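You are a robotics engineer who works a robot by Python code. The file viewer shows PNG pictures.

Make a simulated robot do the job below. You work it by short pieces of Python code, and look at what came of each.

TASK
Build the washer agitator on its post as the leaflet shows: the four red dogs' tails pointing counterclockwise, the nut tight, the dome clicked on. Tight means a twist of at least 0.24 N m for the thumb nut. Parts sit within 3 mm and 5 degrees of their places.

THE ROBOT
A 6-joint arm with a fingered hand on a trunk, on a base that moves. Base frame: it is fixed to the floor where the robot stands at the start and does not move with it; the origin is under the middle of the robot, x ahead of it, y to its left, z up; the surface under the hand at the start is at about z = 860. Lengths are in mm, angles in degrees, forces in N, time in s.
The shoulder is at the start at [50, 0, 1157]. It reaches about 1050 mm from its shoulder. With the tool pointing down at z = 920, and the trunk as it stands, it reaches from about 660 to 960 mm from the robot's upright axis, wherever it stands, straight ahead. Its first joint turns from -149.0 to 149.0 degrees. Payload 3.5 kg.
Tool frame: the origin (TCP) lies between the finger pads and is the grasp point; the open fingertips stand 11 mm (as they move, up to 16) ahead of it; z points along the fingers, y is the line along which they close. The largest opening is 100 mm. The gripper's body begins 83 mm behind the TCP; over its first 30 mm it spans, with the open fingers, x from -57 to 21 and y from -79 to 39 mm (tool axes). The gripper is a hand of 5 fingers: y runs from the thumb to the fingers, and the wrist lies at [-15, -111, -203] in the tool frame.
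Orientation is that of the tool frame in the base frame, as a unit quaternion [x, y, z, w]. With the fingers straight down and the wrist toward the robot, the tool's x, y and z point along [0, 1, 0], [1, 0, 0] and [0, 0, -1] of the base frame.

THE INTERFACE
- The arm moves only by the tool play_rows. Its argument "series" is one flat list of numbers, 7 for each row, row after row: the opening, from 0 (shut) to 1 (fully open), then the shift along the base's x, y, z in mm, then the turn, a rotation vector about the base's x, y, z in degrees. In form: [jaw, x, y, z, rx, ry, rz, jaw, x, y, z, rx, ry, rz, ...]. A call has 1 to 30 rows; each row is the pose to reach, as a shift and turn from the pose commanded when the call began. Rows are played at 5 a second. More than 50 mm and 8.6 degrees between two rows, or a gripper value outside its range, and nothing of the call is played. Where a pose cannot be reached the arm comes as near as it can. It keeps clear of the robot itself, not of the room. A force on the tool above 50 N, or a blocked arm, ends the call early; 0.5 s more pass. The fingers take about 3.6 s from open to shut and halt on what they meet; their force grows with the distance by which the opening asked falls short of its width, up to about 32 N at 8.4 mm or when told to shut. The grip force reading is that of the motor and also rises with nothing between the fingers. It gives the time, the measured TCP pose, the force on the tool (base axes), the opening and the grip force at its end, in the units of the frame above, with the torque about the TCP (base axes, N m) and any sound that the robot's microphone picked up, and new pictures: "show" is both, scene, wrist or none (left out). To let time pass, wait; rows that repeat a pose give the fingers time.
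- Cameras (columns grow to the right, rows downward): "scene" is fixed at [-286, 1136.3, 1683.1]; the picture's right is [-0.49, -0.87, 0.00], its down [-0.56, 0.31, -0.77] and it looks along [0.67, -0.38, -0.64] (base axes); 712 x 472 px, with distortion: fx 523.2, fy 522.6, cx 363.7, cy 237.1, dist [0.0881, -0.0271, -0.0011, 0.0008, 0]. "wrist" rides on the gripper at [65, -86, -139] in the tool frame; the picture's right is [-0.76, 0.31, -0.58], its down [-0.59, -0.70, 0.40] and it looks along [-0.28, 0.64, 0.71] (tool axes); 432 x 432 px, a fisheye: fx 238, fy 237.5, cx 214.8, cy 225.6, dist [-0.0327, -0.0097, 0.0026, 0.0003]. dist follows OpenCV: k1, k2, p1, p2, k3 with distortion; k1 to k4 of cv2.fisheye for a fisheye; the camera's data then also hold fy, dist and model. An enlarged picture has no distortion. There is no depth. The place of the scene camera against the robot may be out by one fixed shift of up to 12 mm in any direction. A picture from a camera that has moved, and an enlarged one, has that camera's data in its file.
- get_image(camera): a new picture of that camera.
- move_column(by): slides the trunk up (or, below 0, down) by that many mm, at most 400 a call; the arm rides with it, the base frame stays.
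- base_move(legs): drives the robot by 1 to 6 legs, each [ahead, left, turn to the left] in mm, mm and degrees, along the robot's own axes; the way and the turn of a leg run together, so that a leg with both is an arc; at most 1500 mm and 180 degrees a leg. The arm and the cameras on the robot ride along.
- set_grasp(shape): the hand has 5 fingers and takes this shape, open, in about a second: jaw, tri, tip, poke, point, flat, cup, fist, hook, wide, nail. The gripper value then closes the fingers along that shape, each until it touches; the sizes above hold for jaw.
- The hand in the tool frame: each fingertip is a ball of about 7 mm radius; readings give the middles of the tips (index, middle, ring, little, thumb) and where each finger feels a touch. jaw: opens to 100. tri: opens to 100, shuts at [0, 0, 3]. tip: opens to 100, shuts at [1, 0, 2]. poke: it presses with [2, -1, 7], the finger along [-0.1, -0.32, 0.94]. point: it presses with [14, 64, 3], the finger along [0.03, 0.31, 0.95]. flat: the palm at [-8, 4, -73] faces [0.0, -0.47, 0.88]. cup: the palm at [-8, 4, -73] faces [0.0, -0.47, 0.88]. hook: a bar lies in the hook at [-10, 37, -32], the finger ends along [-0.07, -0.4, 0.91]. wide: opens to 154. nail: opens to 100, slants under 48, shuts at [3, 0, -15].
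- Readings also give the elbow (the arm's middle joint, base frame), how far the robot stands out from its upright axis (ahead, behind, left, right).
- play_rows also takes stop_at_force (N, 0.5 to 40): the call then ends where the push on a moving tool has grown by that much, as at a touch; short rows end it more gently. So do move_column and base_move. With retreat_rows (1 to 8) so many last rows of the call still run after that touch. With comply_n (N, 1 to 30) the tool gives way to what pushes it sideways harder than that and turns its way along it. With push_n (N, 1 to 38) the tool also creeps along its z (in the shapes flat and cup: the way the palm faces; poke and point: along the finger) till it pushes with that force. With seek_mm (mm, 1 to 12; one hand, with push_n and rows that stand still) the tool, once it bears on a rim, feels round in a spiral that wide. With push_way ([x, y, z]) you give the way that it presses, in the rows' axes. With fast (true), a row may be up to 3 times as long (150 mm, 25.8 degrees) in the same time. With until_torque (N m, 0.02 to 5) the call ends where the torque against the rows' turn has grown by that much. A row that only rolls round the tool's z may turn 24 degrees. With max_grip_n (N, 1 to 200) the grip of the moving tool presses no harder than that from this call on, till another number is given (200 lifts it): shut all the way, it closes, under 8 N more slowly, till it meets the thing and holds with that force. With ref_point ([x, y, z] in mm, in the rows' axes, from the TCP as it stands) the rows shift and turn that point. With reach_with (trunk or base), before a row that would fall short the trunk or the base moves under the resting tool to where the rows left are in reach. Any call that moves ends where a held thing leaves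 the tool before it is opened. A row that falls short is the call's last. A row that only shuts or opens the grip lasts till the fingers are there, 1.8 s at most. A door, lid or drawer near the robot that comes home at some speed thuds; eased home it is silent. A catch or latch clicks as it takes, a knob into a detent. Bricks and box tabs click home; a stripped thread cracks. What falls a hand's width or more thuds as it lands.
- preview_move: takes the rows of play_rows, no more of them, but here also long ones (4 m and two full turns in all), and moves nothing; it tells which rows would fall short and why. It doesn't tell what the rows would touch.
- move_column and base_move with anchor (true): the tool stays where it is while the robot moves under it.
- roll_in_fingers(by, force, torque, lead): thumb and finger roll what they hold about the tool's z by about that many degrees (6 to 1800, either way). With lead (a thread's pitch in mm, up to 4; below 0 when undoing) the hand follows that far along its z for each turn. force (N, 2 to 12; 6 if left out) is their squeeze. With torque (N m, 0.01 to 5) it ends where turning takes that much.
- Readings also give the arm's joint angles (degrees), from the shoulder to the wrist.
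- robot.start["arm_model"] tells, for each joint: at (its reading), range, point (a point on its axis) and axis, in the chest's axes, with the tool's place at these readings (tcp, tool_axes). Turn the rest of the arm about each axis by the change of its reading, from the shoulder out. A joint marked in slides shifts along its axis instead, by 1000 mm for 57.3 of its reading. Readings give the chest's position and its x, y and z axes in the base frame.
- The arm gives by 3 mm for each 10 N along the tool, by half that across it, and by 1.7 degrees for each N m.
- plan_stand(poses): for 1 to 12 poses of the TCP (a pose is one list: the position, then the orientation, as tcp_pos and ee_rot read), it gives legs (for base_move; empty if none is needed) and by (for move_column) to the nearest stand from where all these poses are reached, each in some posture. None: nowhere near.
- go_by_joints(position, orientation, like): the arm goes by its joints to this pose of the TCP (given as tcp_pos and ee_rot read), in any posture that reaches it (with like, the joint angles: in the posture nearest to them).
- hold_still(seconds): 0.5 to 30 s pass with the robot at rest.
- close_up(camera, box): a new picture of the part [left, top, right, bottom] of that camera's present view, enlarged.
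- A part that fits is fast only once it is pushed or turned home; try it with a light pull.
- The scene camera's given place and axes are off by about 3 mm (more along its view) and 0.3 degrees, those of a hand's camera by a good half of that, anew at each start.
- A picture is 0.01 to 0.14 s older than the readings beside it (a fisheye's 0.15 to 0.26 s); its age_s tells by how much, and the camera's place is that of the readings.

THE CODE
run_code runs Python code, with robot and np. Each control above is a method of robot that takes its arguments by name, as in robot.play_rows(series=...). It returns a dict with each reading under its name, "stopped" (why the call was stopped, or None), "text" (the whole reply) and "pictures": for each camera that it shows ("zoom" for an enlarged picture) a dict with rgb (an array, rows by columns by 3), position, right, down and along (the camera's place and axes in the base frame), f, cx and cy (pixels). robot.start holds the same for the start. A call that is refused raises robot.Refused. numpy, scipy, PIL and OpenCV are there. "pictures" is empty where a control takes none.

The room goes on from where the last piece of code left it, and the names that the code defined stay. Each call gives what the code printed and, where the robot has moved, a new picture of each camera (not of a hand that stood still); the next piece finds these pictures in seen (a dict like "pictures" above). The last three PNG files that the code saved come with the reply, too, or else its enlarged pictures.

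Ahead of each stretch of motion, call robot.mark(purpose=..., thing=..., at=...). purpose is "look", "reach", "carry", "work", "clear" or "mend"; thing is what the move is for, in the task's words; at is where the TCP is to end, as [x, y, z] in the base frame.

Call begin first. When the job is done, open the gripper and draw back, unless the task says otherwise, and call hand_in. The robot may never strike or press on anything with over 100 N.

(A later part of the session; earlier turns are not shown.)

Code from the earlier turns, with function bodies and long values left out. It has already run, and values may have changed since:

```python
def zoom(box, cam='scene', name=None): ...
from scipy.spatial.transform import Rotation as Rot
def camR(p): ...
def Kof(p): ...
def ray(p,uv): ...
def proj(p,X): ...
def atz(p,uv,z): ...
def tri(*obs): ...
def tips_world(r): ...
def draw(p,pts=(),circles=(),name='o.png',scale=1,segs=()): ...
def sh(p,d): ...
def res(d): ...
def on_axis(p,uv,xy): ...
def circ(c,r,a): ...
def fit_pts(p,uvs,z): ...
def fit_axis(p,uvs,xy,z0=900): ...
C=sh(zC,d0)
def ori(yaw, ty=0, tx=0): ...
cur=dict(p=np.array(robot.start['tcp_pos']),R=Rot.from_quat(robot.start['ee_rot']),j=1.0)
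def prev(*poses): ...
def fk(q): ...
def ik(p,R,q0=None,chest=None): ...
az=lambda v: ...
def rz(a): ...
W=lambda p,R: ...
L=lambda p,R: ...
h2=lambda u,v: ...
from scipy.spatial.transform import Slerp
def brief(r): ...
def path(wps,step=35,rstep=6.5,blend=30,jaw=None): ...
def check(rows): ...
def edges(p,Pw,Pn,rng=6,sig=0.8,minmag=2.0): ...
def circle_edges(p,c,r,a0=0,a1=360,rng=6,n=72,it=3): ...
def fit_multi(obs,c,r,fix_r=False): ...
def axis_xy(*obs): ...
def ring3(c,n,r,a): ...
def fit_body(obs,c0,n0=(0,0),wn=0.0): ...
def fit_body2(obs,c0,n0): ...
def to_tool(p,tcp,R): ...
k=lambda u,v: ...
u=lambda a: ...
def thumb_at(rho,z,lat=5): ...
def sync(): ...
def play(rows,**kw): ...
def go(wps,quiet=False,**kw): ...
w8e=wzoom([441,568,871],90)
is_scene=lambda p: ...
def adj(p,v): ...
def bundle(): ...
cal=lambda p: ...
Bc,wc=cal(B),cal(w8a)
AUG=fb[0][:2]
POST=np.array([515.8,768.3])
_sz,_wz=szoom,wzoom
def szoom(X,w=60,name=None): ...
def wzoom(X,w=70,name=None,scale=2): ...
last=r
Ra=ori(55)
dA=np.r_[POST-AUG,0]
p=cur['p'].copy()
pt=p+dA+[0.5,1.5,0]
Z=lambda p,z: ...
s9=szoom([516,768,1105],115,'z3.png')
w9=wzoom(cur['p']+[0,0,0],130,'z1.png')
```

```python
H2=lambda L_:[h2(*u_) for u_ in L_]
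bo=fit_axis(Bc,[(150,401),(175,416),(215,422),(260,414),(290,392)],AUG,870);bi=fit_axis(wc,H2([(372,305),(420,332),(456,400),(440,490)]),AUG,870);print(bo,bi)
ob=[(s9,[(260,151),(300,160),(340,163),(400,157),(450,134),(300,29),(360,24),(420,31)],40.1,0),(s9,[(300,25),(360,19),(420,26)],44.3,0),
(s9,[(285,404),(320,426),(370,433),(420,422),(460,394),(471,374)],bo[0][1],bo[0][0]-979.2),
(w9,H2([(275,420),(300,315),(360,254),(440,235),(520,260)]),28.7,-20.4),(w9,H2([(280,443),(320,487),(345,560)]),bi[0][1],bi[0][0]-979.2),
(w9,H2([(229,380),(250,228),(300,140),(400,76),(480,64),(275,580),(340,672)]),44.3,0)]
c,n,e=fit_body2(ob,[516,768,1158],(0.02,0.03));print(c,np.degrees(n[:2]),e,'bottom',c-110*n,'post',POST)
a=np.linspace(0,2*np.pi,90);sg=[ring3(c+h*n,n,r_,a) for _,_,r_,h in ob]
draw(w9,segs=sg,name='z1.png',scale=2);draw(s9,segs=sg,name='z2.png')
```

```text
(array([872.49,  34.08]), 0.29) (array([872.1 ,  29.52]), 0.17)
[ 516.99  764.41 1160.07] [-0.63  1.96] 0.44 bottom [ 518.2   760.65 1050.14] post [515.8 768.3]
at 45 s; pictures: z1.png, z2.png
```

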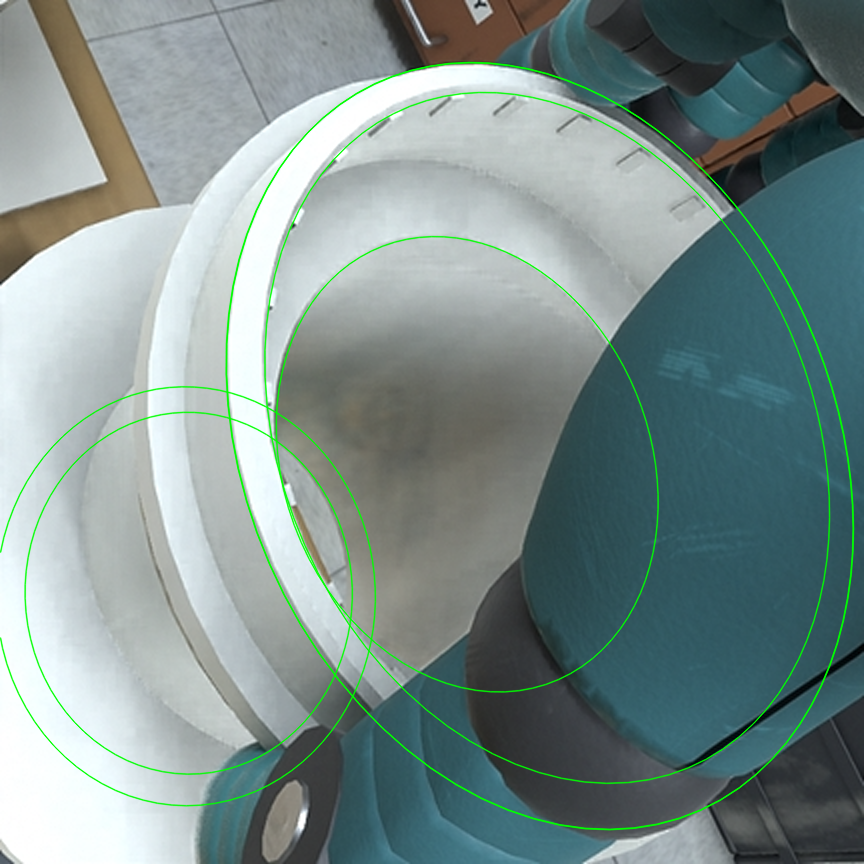

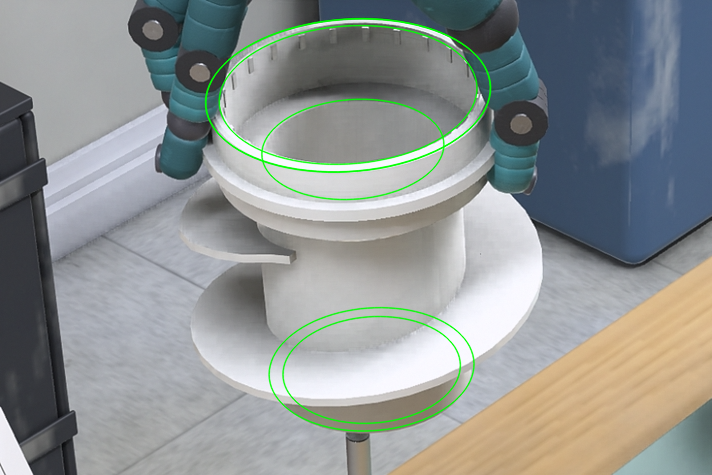

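```python
def align(c,n,target,dyaw=0):
    """command pose that brings held point c (axis n) to target, upright"""
    M=rz(dyaw)*Rot.align_vectors([[0,0,1]],[n])[0];m=np.array(last['tcp_pos'])
    return cur['p']+(np.array(target)+M.apply(m-c)-m),M*cur['R']
p,R=align(c,n,np.r_[POST,996+108]);print(p)
r=go([(p,R)],step=18,quiet=True)
r=play([(0.46,p-[0,0,d],R) for d in np.arange(4,41,4)],stop_at_force=6)
s9=szoom([516,768,1010],150,'z3.png')
```

```text
[ 511.39  778.06 1084.25]
5 rows; bad [] min [-23.14  99.99   0.    15.02  19.69 -72.06 -33.76] max [-22.97 103.79   0.    15.62  21.9  -68.29 -32.46]
t: 48.6 | tcp_pos: [509.7, 777.5, 1045.4] | ee_rot: [0.298, 0.954, 0.012, -0.01] | ft_force: [-0.4, -0.2, -1.7] | torque: [0.04, -0.01, 0.0] | width: 89.4 | grasp_force: 18.2 | shape: wide | fingertips: [[6.1, 50.2, 1.5], [-11.4, 48.3, 3.7], [-28.1, 45.7, 1.0], [-43.3, 44.8, -15.1], [0.5, -54.0, 3.0]] | touch: [[4.7, 39.6, -16.1], [-9.5, 44.5, -1.0], [-27.7, 39.6, -1.7], -, [-0.5, -48.8, -1.7]] | joint angles: [-22.8, 96.9, 0.0, 14.8, 22.5, -65.9, -35.4] | joints allow a turn about the tool's z of: [110.0, -40.0]
err [-1.69 -0.56  1.15] [-0.3   0.04  0.31]
at 49 s; pictures: scene, wrist, z3.png
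```

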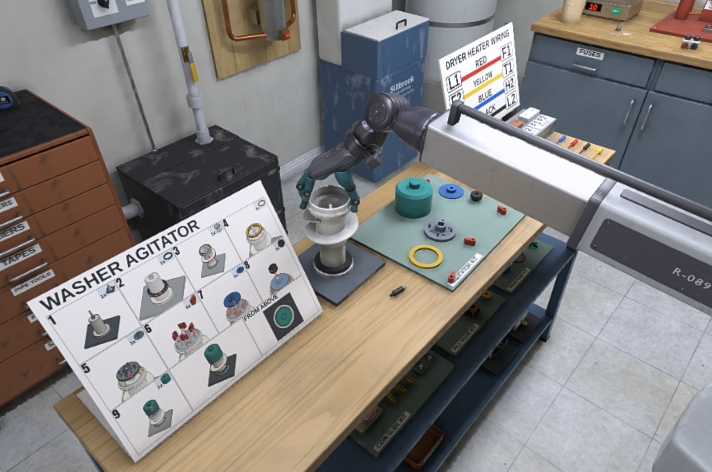

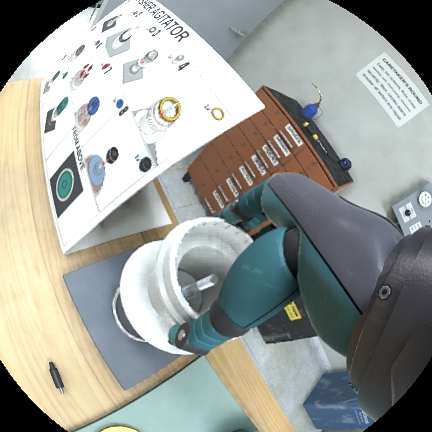

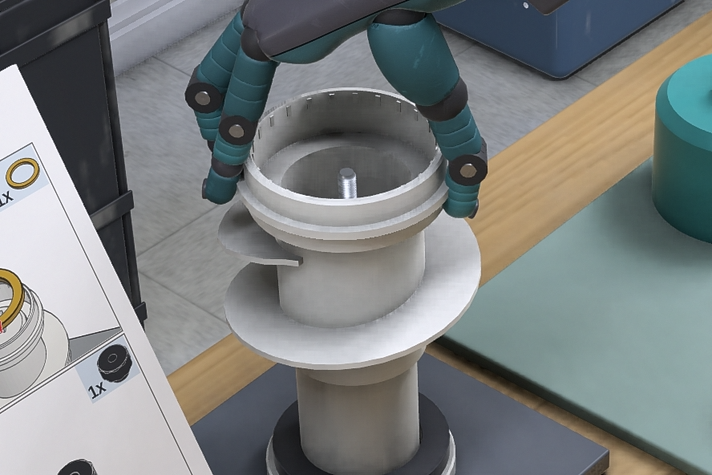

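```python
p=cur['p'].copy()
r=play([(0.46,Z(p,z),R) for z in list(np.arange(1039,990,-5))+list(np.arange(991,976,-2))],stop_at_force=6)
s9=szoom([516,768,970],150,'z3.png')
```

```text
t: 52.6 | tcp_pos: [510.4, 776.5, 985.3] | ee_rot: [0.299, 0.954, 0.013, -0.01] | ft_force: [-0.3, 0.1, 0.1] | torque: [0.02, 0.01, -0.01] | width: 90.0 | grasp_force: 18.1 | shape: wide | fingertips: [[6.5, 50.8, 0.7], [-10.1, 48.1, 3.5], [-27.5, 45.5, 0.4], [-43.3, 44.8, -15.1], [0.5, -54.0, 3.0]] | touch: [[5.8, 39.8, -17.2], [-8.9, 44.5, -1.2], [-27.1, 40.4, -3.0], -, [-0.7, -49.4, -3.4]] | joint angles: [-22.8, 92.2, 0.0, 14.5, 23.4, -61.5, -37.5] | joints allow a turn about the tool's z of: [110.0, -40.0] | stopped in row 18: the force on the tool changed by as much as was asked; the commanded pose now lies on the row's line, as far along as the tool got
err [-0.99 -1.56  0.  ] [-0.19  0.01  0.2 ]
at 53 s; pictures: scene, wrist, z3.png
```

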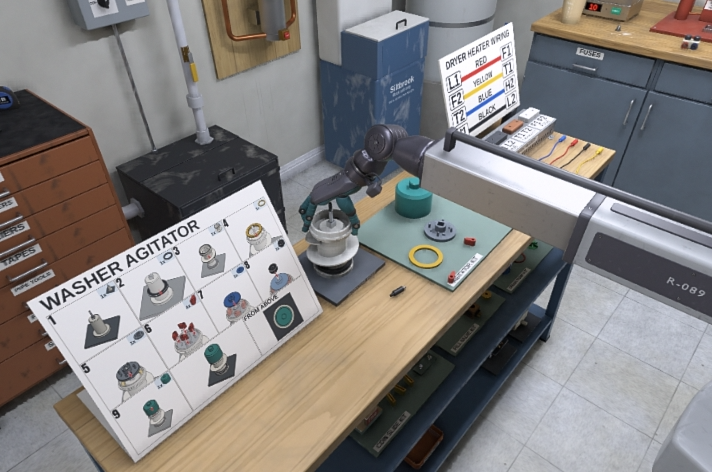

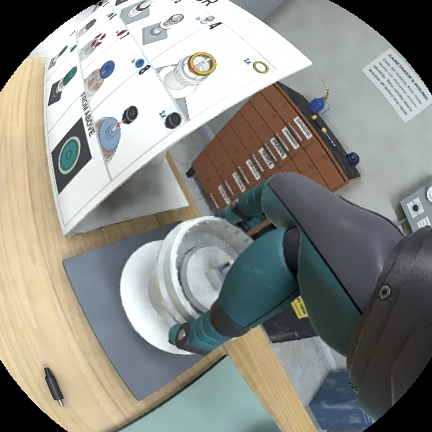

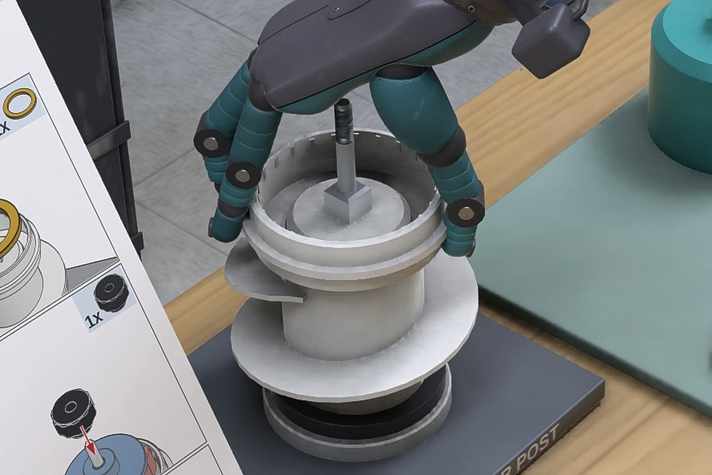

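```python
we=cal(w8e);print(circle_edges(we,[441,567,873.5],29,rng=8)[1:],circle_edges(we,[441,567,873.5],39.3,rng=8)[1:],circle_edges(cal(C),[441,567,873.5],29,rng=5)[1:])
p=cur['p'].copy();R=cur['R']
robot.mark(purpose='clear',thing='white auger',at=[float(p[0]),float(p[1]),1075])
r=play([(0.72,p,R)],quiet=True)
r=go([(Z(p,1078),ori(55)),([480,690,1075],ori(55)),([441,567,975],ori(55))],step=36,blend=15,quiet=True)
robot.mark(purpose='reach',thing='yellow ring',at=[441,567,875])
r=robot.set_grasp(shape='nail');last=r;brief(r);cur['j']=1.0
r=go([([441,567,910],ori(55))],step=20,jaw=0.22)
s10=szoom(cur['p']+[0,0,25],110);draw(s10,pts=list(tips_world(last))+[last['tcp_pos']],name='z1.png',scale=1.5)
w10=wzoom(cur['p']+[0,0,10],170);draw(w10,pts=list(tips_world(last))+[last['tcp_pos']],name='z2.png',scale=2)
sP=szoom([516,768,1010],70,'z3.png')
```

```text
(array([438.96, 568.58, 873.5 ]), np.float64(29.11), 70) (array([438.82, 568.61, 873.5 ]), np.float64(39.55), 71) (array([441.81, 566.24, 873.5 ]), np.float64(28.77), 72)
11 rows; bad [] min [-23.34  92.11   0.     7.23  20.01 -70.58 -52.44] max [ -7.7  100.15   0.    14.87  28.52 -62.65 -33.92]
t: 57.7 | tcp_pos: [441.2, 566.3, 974.0] | ee_rot: [0.3, 0.954, -0.001, 0.0] | ft_force: [0.7, -0.3, -0.1] | torque: [-0.01, 0.02, -0.01] | width: 100.2 | grasp_force: 0.2 | shape: nail | fingertips: [[0.5, 56.3, -1.3], [-9.0, -9.9, -29.5], [-23.7, -15.5, -38.0], [-35.5, -14.1, -43.3], [0.0, -57.4, 4.0]] | joint angles: [-7.6, 91.9, 0.0, 7.4, 28.6, -67.6, -52.8]
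5 rows; bad [] min [ -7.76  85.96   0.     7.22  28.64 -66.92 -55.69] max [ -7.76  91.26   0.     7.31  29.87 -62.3  -52.83]
t: 59.2 | tcp_pos: [441.2, 566.0, 908.6] | ee_rot: [0.3, 0.954, -0.001, 0.0] | ft_force: [-0.2, 0.3, -0.4] | torque: [-0.01, -0.02, 0.01] | width: 31.0 | grasp_force: 0.0 | shape: nail | fingertips: [[2.1, 20.8, -14.3], [-8.8, -11.5, -31.5], [-24.0, -15.9, -40.9], [-34.0, -16.3, -48.6], [2.0, -22.0, -14.7]] | joint angles: [-7.6, 85.7, 0.0, 7.4, 30.0, -62.3, -56.1] | joints allow a turn about the tool's z of: [170.0, -90.0]
err [ 0.2 -1.  -1.4] [-0.11  0.03  0.09]
at 59 s; pictures: scene, wrist, z1.png, z2.png, z3.png
```

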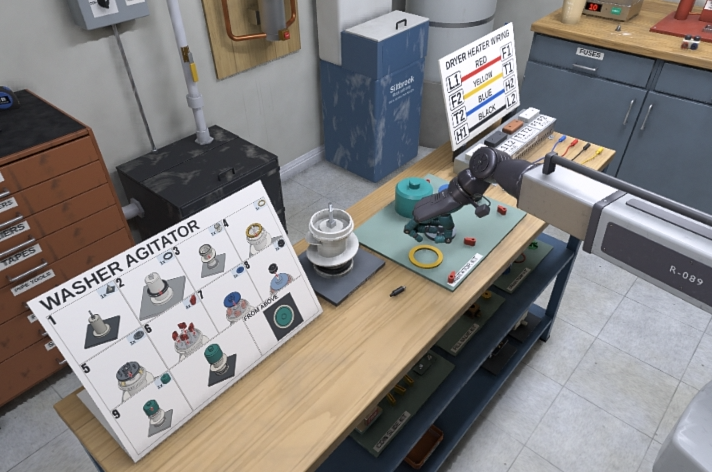

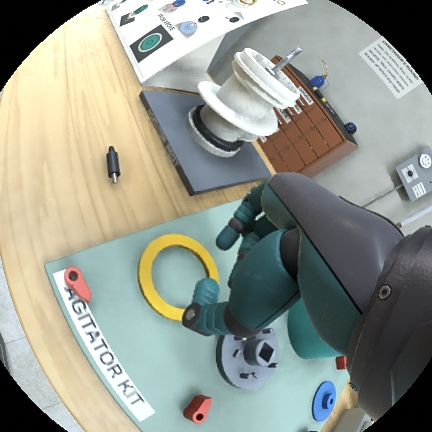

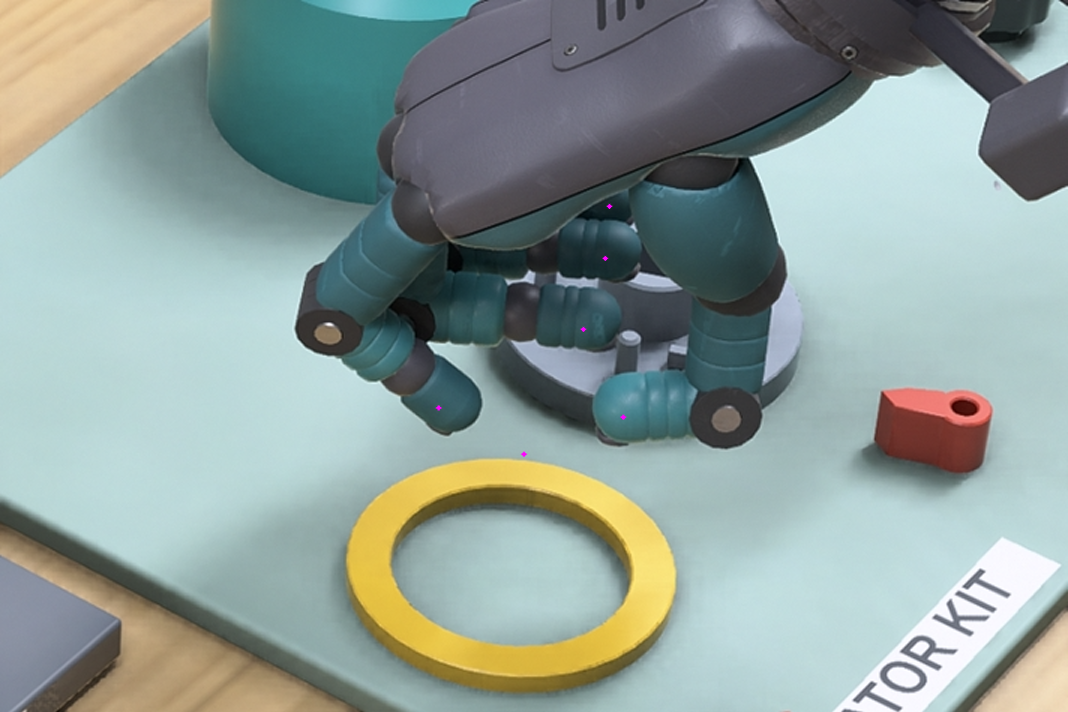

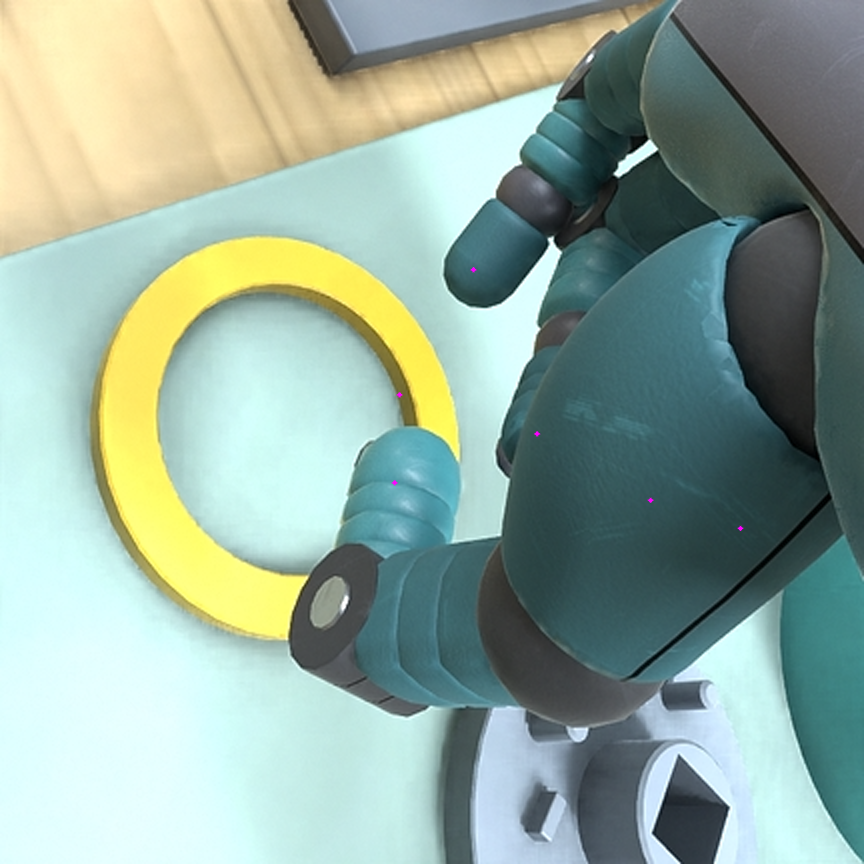

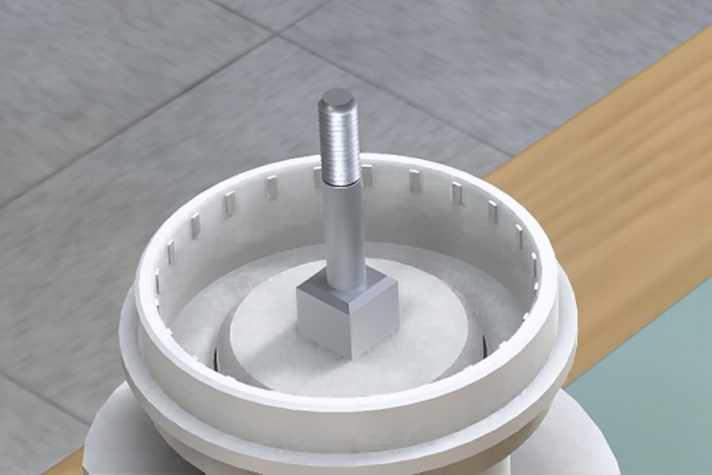

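```python
e1=circle_edges(w10,[440,568,875.5],39.3,20,260,rng=7);e2=circle_edges(cal(C),[440,568,875.5],29,rng=5);e3=circle_edges(we,[439,568.5,875.5],29,rng=7);e4=circle_edges(w10,[440,568,875.5],29,20,260,rng=4)
print(e1[1:],e2[1:],e3[1:],e4[1:]);fy=fit_multi([(cal(C),e2[0]),(we,e3[0]),(w10,e4[0])],[440,568,875],29);print(fy)
YC=e4[1][:2];Ry=ori(55)
pg=np.r_[YC,0]-Ry.apply([2+7,33.0,0])+[0,0.8,0]
robot.mark(purpose='reach',thing='yellow ring',at=[float(pg[0]),float(pg[1]),862])
r=go([(Z(pg,880),Ry),(Z(pg,868),Ry)],step=16,blend=8)
r=play([(0.22,Z(pg,z),Ry) for z in np.arange(866.5,857,-1.5)],stop_at_force=3)
w=wzoom(cur['p']+[0,0,12],110,'z1.png');s=szoom(cur['p']+[0,0,25],80,'z2.png')
```

```text
(array([439.74, 569.6 , 875.5 ]), np.float64(39.42), 68) (array([440.01, 567.63, 875.5 ]), np.float64(28.69), 72) (array([439.07, 568.58, 875.5 ]), np.float64(28.9), 71) (array([439.62, 569.68, 875.5 ]), np.float64(28.83), 70)
(array([438.94, 568.82, 876.96,  28.73]), 0.3)
5 rows; bad [] min [ -7.31  81.82   0.     6.6   30.17 -62.07 -60.65] max [ -5.16  85.45   0.     7.16  31.98 -60.07 -56.42]
t: 60.8 | tcp_pos: [428.4, 536.7, 866.9] | ee_rot: [0.3, 0.954, 0.0, 0.001] | ft_force: [0.8, 0.3, -1.2] | torque: [0.01, -0.03, -0.02] | width: 21.6 | grasp_force: 0.1 | shape: nail | fingertips: [[2.9, 17.8, -14.2], [-8.3, -12.5, -32.1], [-22.6, -17.2, -40.4], [-33.1, -16.8, -48.6], [1.8, -19.5, -15.0]] | joint angles: [-4.9, 81.7, 0.0, 6.8, 32.1, -60.1, -61.1] | joints allow a turn about the tool's z of: [180.0, -100.0]
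err [ 0.34 -1.59 -1.1 ] [-0.03 -0.11  0.09]
t: 62.3 | tcp_pos: [428.0, 537.5, 863.0] | ee_rot: [0.3, 0.954, 0.0, 0.001] | ft_force: [0.4, 0.0, 0.2] | torque: [0.0, -0.06, 0.0] | width: 22.2 | grasp_force: 0.1 | shape: nail | fingertips: [[2.9, 17.8, -14.2], [-8.3, -12.5, -32.1], [-22.6, -17.2, -40.4], [-33.1, -16.8, -48.6], [1.8, -19.5, -15.0]] | touch: [[5.7, 17.9, -5.8], -, -, -, -] | joint angles: [-5.0, 81.3, 0.0, 6.8, 32.2, -59.8, -61.3] | joints allow a turn about the tool's z of: [180.0, -100.0] | stopped in row 5: the force on the tool changed by as much as was asked; the commanded pose now lies on the row's line, as far along as the tool got
err [-0.06 -0.79  0.  ] [-0.03 -0.11  0.09]
at 62 s; pictures: scene, wrist, z1.png, z2.png
```

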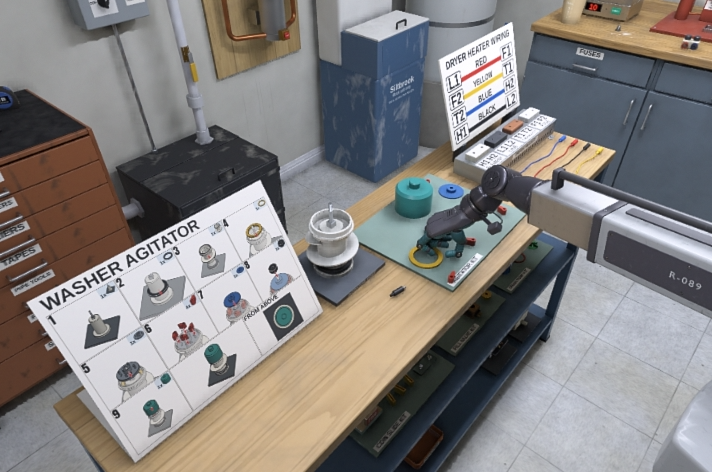

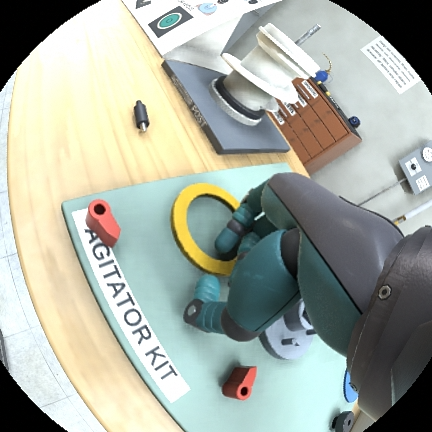

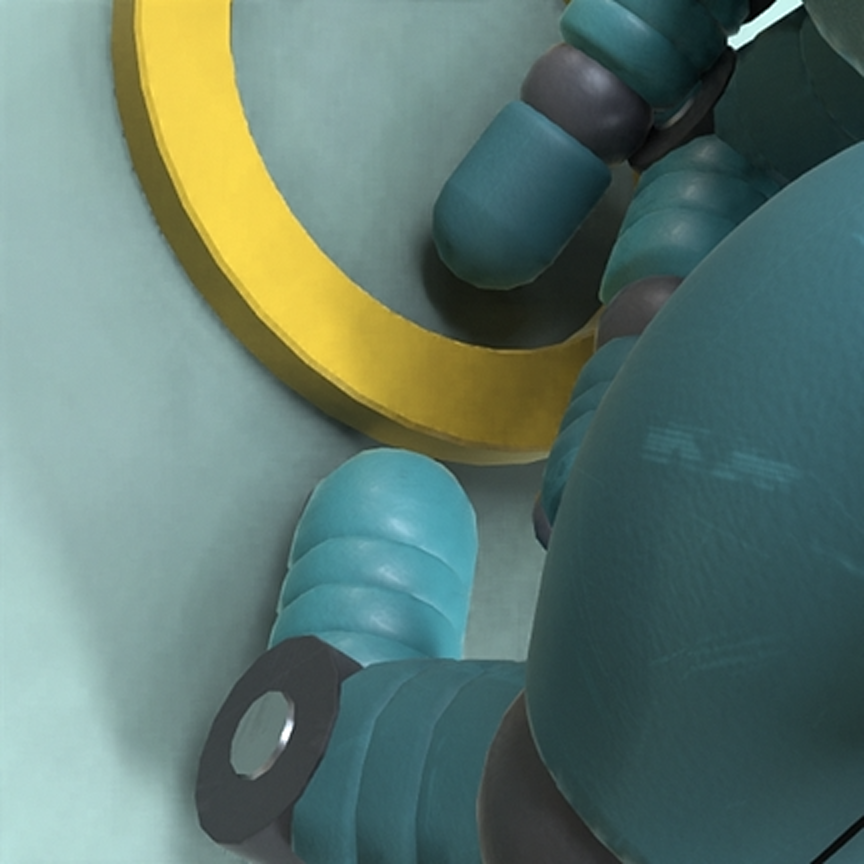

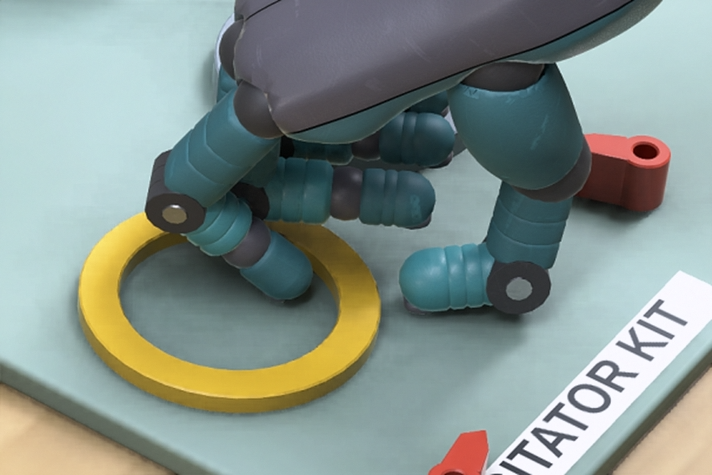

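```python
p=cur['p'].copy()
r=play([(0,p,Ry)]*2,max_grip_n=6,push_n=3)
p=cur['p'].copy()
robot.mark(purpose='carry',thing='yellow ring',at=[500,738,998])
r=play([(0,p+[0,0,d],Ry) for d in (6,14,22,30)])
w11=wzoom(cur['p']+Ry.apply([8,20,-10]),140,'z1.png');s11=szoom(cur['p']+Ry.apply([8,20,-15]),80,'z2.png')
```

```text
t: 64.5 | tcp_pos: [428.0, 537.1, 862.8] | ee_rot: [0.3, 0.954, 0.0, 0.001] | ft_force: [0.0, 0.4, 3.4] | mean force: [0.08, 0.28, 2.94] | torque: [0.01, 0.01, 0.01] | width: 1.8 | grasp_force: 4.9 | shape: nail | fingertips: [[5.2, 7.8, -16.0], [-7.7, -15.1, -43.4], [-23.8, -18.9, -50.0], [-32.0, -16.8, -57.2], [3.5, -10.2, -15.2]] | touch: [[2.7, 2.7, -10.8], -, -, -, [6.0, -5.6, -11.6]] | joint angles: [-5.0, 81.3, 0.0, 6.8, 32.2, -59.8, -61.3] | joints allow a turn about the tool's z of: [180.0, -100.0]
err [-0.06 -1.19  0.  ] [-0.03 -0.11  0.09]
t: 65.6 | tcp_pos: [427.6, 538.0, 890.9] | ee_rot: [0.3, 0.954, -0.001, 0.001] | ft_force: [-0.2, 0.5, 0.2] | torque: [-0.03, 0.02, -0.04] | width: 0.6 | grasp_force: 5.9 | shape: nail | fingertips: [[4.0, 6.5, -16.1], [-8.6, -15.1, -48.2], [-22.4, -19.2, -54.7], [-31.7, -16.3, -61.2], [2.6, -10.6, -15.2]] | touch: [[0.4, 3.0, -9.9], -, -, -, [-0.2, -4.6, -7.1]] | joint angles: [-5.0, 84.0, 0.0, 6.6, 31.4, -62.0, -59.6] | joints allow a turn about the tool's z of: [180.0, -100.0]
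err [-0.46 -0.29 -1.9 ] [-0.14 -0.07  0.09]
at 66 s; pictures: scene, wrist, z1.png, z2.png
```

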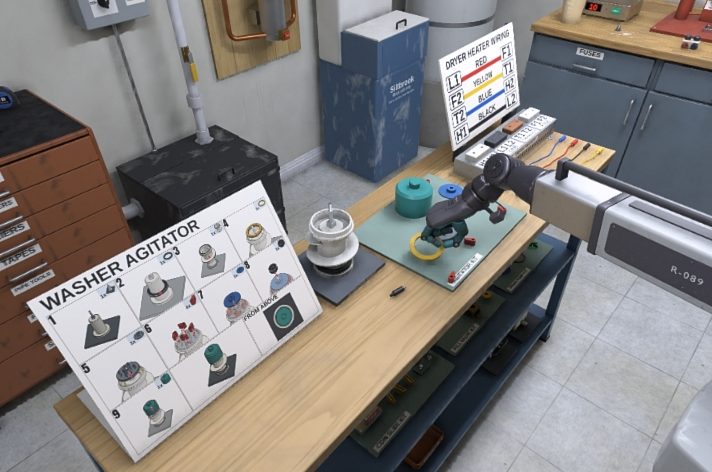

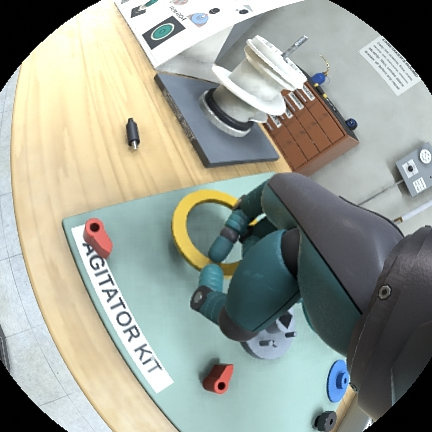

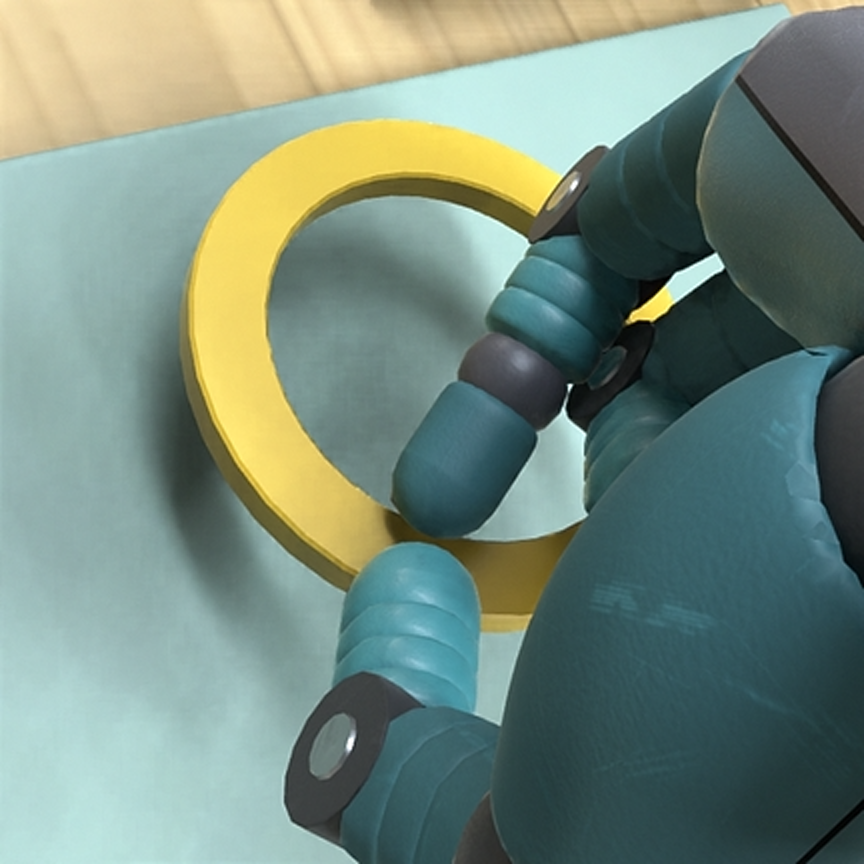

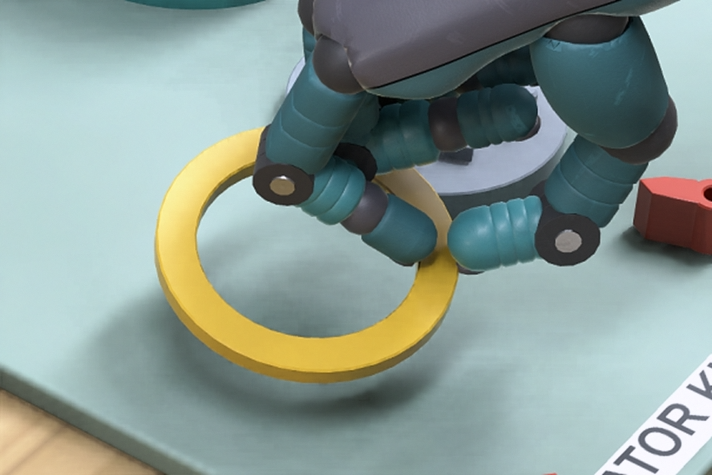

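```python
ob=[(s11,[(196,240),(212,200),(250,167),(230,303),(280,330),(325,338),(380,321),(416,270)],28.8,0),(s11,[(156,235),(185,168),(250,128)],39.3,0),
(w11,H2([(266,325),(285,245),(340,192),(420,172),(500,196),(310,435),(385,508),(500,541),(570,527)]),28.8,0),(w11,H2([(188,280),(240,178),(320,129),(400,119),(500,143),(670,297)]),39.3,0)]
Rt=Rot.from_quat(last['ee_rot']);m=np.array(last['tcp_pos'])
c,n,e=fit_body2(ob,m+Rt.apply([9,33,-10]),(-0.25,0.2));ct=Rt.inv().apply(c-m);nt=Rt.inv().apply(n);print(c,n,e,'tool',ct,nt)
for nm,a_,b_ in (('PIPside',(281,185),h2(565,188)),('DIP',(366,207),h2(513,381)),('IPside',(568,241),h2(333,745))):
    X=Rt.inv().apply(tri((s11,a_),(w11,b_))[0]-m);print(nm,X,'dist to axis',np.linalg.norm(np.cross(X-ct,nt)),'height',(X-ct)@nt)
print([( (np.array(t)-ct)@nt).round(1) for t in last['fingertips']])
sPc=sP
c0=np.r_[POST,1004.5];print('rim',circle_edges(sPc,c0,44.3,-100,45,rng=5)[1:],circle_edges(sPc,c0,40.1,rng=4)[1:],on_axis(sPc,(337,96),POST))
```

```text
[441.36 565.81 904.37] [-0.21  0.09  0.97] 0.83 tool [  4.6   30.66 -13.53] [ 0.22 -0.05 -0.97]
PIPside [ 11.51  39.53 -38.89] dist to axis 10.161249936446538 height 25.81207608450175
DIP [  3.73  17.38 -27.46] dist to axis 13.24124194784973 height 14.001244785784138
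IPside [  6.82 -34.05 -22.95] dist to axis 64.17920363428576 height 12.76637896844396
[np.float64(3.5), np.float64(33.0), np.float64(36.4), np.float64(40.5), np.float64(3.2)]
rim (array([ 515.06,  768.77, 1004.5 ]), np.float64(43.61), 70) (array([ 515.54,  768.39, 1004.5 ]), np.float64(40.7), 61) [ 515.69  768.06 1050.05]
at 66 s; pictures: none, as the robot has not moved
```

```python
def pose_for(c,n,target,ntarget):
    M=Rot.align_vectors([ntarget],[n])[0];m=np.array(last['tcp_pos'])
    return cur['p']+(np.array(target)+M.apply(m-c)-m),M*cur['R']
tilt=lambda a,azm:np.r_[np.sin(np.radians(a))*u(azm)[:2],np.cos(np.radians(a))]
p,R=pose_for(c,n,np.r_[POST,1066],tilt(12,-35));p0=cur['p'].copy()
r=go([(Z(p0+0.3*(p-p0),1035),Slerp([0,1],Rot.concatenate([cur['R'],R]))(0.5)),(Z(p0+0.6*(p-p0),p[2]+8),R),(p,R)],step=32,blend=15)
Rt=Rot.from_quat(last['ee_rot']);m=np.array(last['tcp_pos'])
w11=wzoom(m+Rt.apply([8,20,-5]),150,'z1.png');s11=szoom(m+Rt.apply([8,20,-5]),90,'z2.png')
```

```text
11 rows; bad [] min [-16.41  85.68   0.     6.86  31.3  -85.53 -57.44] max [ -5.52  96.98   0.    16.64  39.95 -64.22 -31.43]
t: 68.2 | tcp_pos: [497.6, 741.8, 1053.2] | ee_rot: [0.288, 0.933, 0.041, -0.212] | ft_force: [-0.1, 0.8, -0.3] | torque: [-0.02, 0.02, -0.04] | width: 0.3 | grasp_force: 6.2 | shape: nail | fingertips: [[4.0, 6.5, -16.1], [-8.6, -15.1, -48.2], [-22.4, -19.2, -54.7], [-31.7, -16.3, -61.2], [2.6, -10.6, -15.2]] | touch: [[-0.9, 4.6, -9.3], -, -, -, [-0.8, -5.3, -7.4]] | joint angles: [-16.3, 96.0, 0.0, 16.7, 38.9, -81.9, -31.7] | joints allow a turn about the tool's z of: [100.0, -30.0]
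err [-0.   -1.65 -1.87] [-0.28 -0.22  0.14]
at 68 s; pictures: scene, wrist, z1.png, z2.png
```

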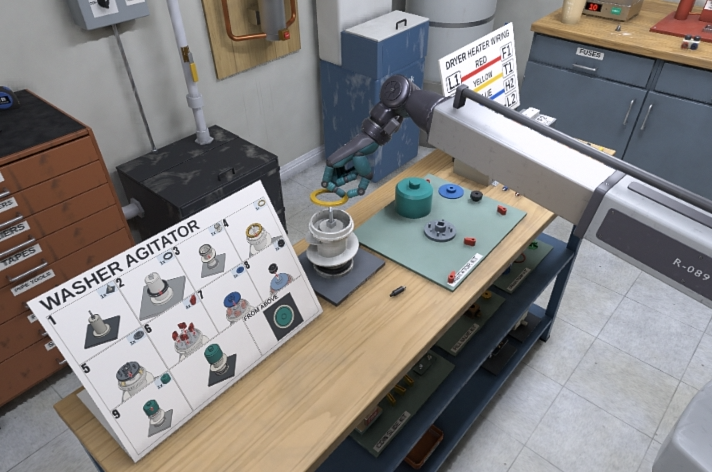

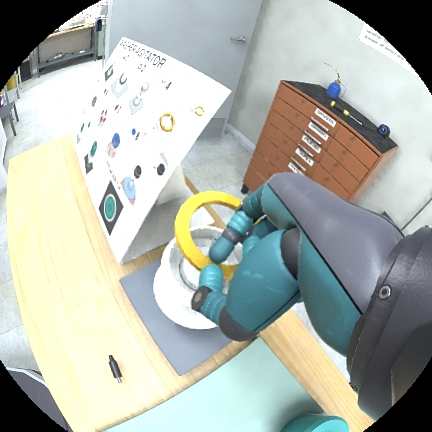

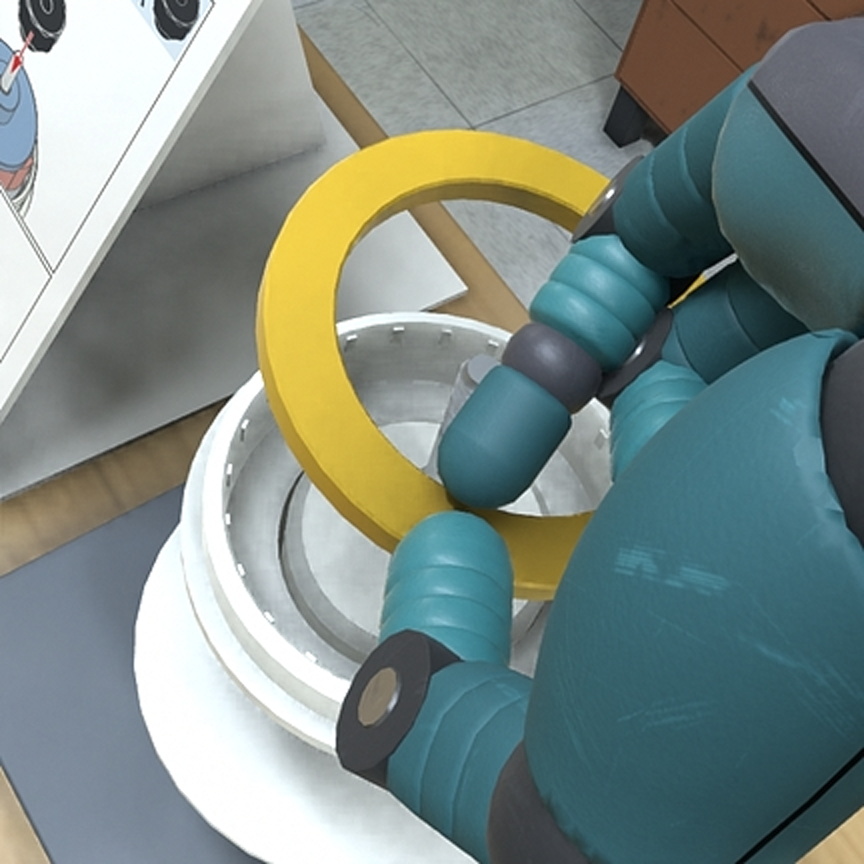

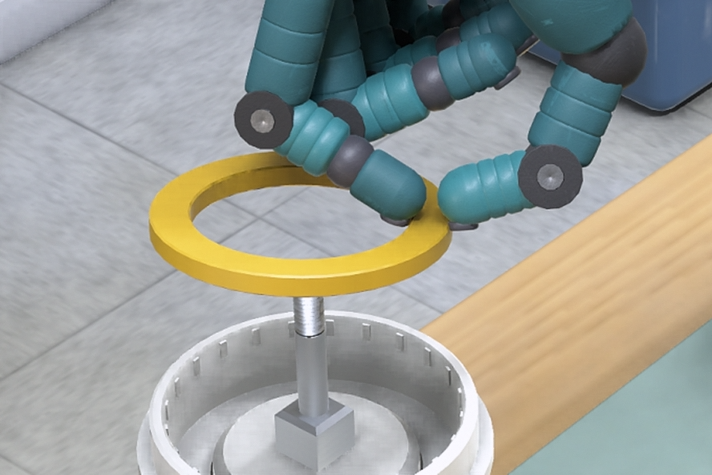

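```python
ob=[(s11,[(191,213),(215,183),(270,166),(225,246),(295,259),(360,251),(400,235)],28.8,0),(s11,[(149,216),(190,171),(260,152),(430,181)],39.3,0),(s11,[(150,237),(200,279),(300,296),(400,280),(450,241)],39.3,-6),
(w11,H2([(335,310),(350,250),(400,198),(480,178),(560,200),(372,412),(435,483),(540,517)]),28.8,0),(w11,H2([(259,290),(300,198),(380,141),(450,129),(540,144),(600,175)]),39.3,0)]
c,n,e=fit_body2(ob,np.r_[POST,1066],(0.2,-0.1));ct=Rt.inv().apply(c-m);nt=Rt.inv().apply(n);print(c,n,az(n),np.degrees(np.arccos(n[2])),e,'tool',ct,nt)
print('stud',axis_xy((s11,(310,335)),(w11,h2(484,369))),on_axis(w11,h2(484,369),POST))
for nm,a_,b_ in (('PIPside',(263,120),h2(606,199)),('DIP',(349,162),h2(552,365)),('IPside',(551,176),h2(378,696)),('midPIP',(338,124),h2(640,350))):
    X=tri((s11,a_),(w11,b_))[0];print(nm,Rt.inv().apply(X-m),rz(-55).apply(X-c))
```

```text
[ 517.06  768.13 1066.92] [ 0.15 -0.12  0.98] -37.55705606128791 10.910820227611032 0.36 tool [  4.96  32.05 -14.44] [ 0.24 -0.06 -0.97]
stud (array([513.55, 769.1 ]), array([ 0., -0.])) [ 513.84  769.55 1057.07]
PIPside [ 12.04  40.03 -39.12] [ 9.22 -3.73 24.98]
DIP [  5.28  19.39 -27.44] [-11.98  -5.43  12.49]
IPside [ 10.34 -33.07 -24.77] [-64.52  -0.88  14.59]
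midPIP [ -1.84  23.15 -36.29] [ -7.77 -15.52  17.36]
at 68 s; pictures: none, as the robot has not moved
```

```python
print(fit_pts(w11,H2([(345,320),(410,312),(470,321),(510,336),(260,372),(225,420),(203,500),(215,590),(270,675),(330,720)]),1004.5))
print(fit_pts(s11,[(149,418),(175,362),(230,327),(290,312),(340,311),(400,324),(450,355),(479,402)],1004.5))
print(atz(w11,h2(484,369),1050))
a=np.linspace(0,2*np.pi,90);sg=[ring3(c+h*n,n,r_,a) for _,_,r_,h in ob]
cs=[(np.r_[POST,1004.5],44.3),(np.r_[POST,1050],3)]
draw(w11,segs=sg,circles=cs,name='z1.png',scale=2);draw(s11,segs=sg,circles=cs,name='z2.png')
```

```text
(array([ 516.66,  771.51, 1004.5 ]), np.float64(45.26), 0.54)
(array([ 514.49,  769.02, 1004.5 ]), np.float64(43.85), 0.41)
[ 516.51  773.76 1050.  ]
at 68 s; pictures: z1.png, z2.png
```

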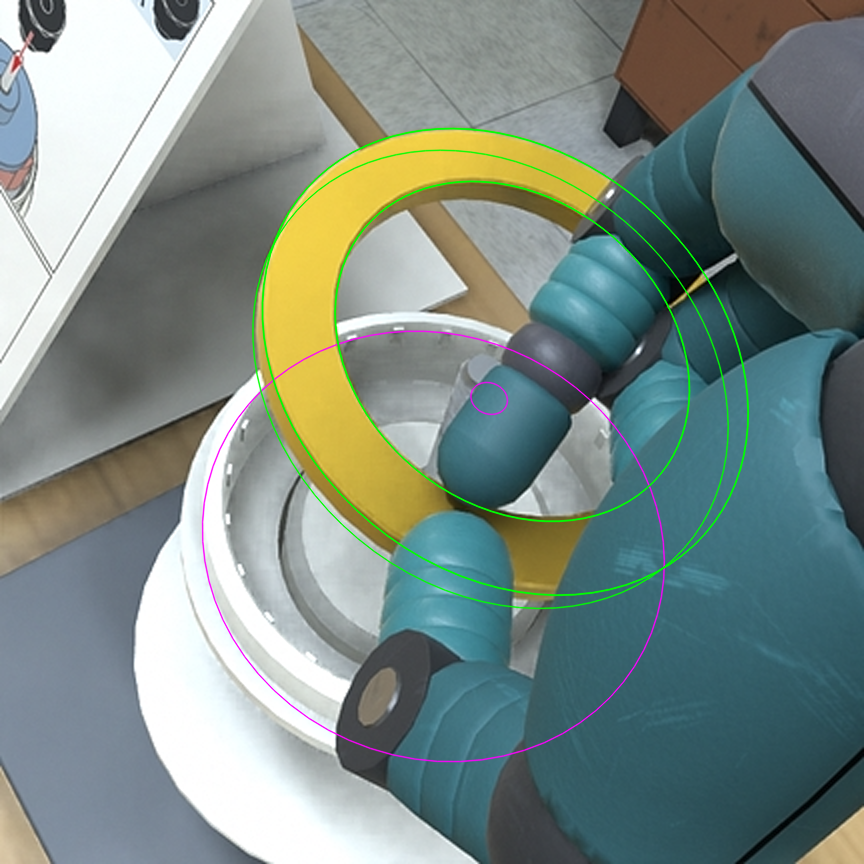

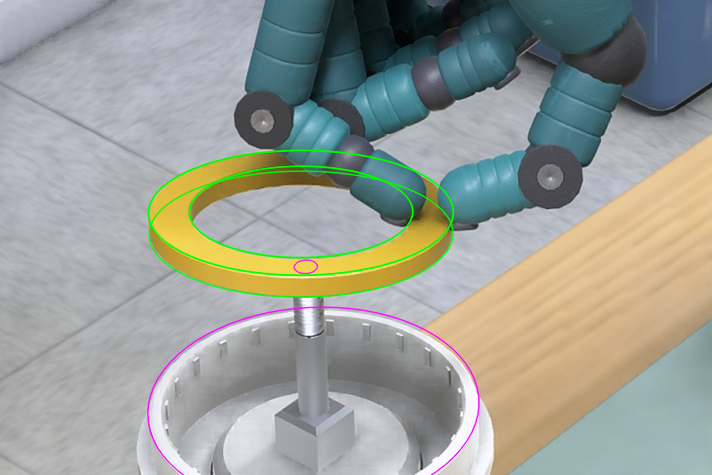

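```python
print(w11['age_s'])
def settle(t=0.5,quiet=True):
    global last
    last=robot.hold_still(seconds=t)
    if not quiet: brief(last)
    return last
settle(quiet=False)
Rt=Rot.from_quat(last['ee_rot']);m=np.array(last['tcp_pos'])
w12r=_wz(m+Rt.apply([8,20,-5]),150);s12r=_sz(m+Rt.apply([8,20,-5]),90);w12=cal(w12r);s12=cal(s12r)
draw(w12,segs=sg,circles=cs,name='z1.png',scale=2);draw(s12,segs=sg,circles=cs,name='z2.png')
```

```text
0.233
t: 68.7 | tcp_pos: [497.4, 741.5, 1053.2] | ee_rot: [0.289, 0.933, 0.04, -0.211] | ft_force: [0.0, -1.7, 0.1] | mean force: [0.07, 0.27, -0.22] | torque: [-0.05, 0.0, -0.04] | width: 0.3 | grasp_force: 5.4 | shape: nail | fingertips: [[4.0, 6.5, -16.1], [-8.6, -15.1, -48.2], [-22.4, -19.2, -54.7], [-31.7, -16.3, -61.2], [2.6, -10.6, -15.2]] | touch: [[-0.7, 4.5, -9.5], -, -, -, [-1.0, -5.2, -6.9]] | joint angles: [-16.3, 96.0, 0.0, 16.6, 38.9, -81.8, -31.8]
at 69 s; pictures: scene, wrist, z1.png, z2.png
```

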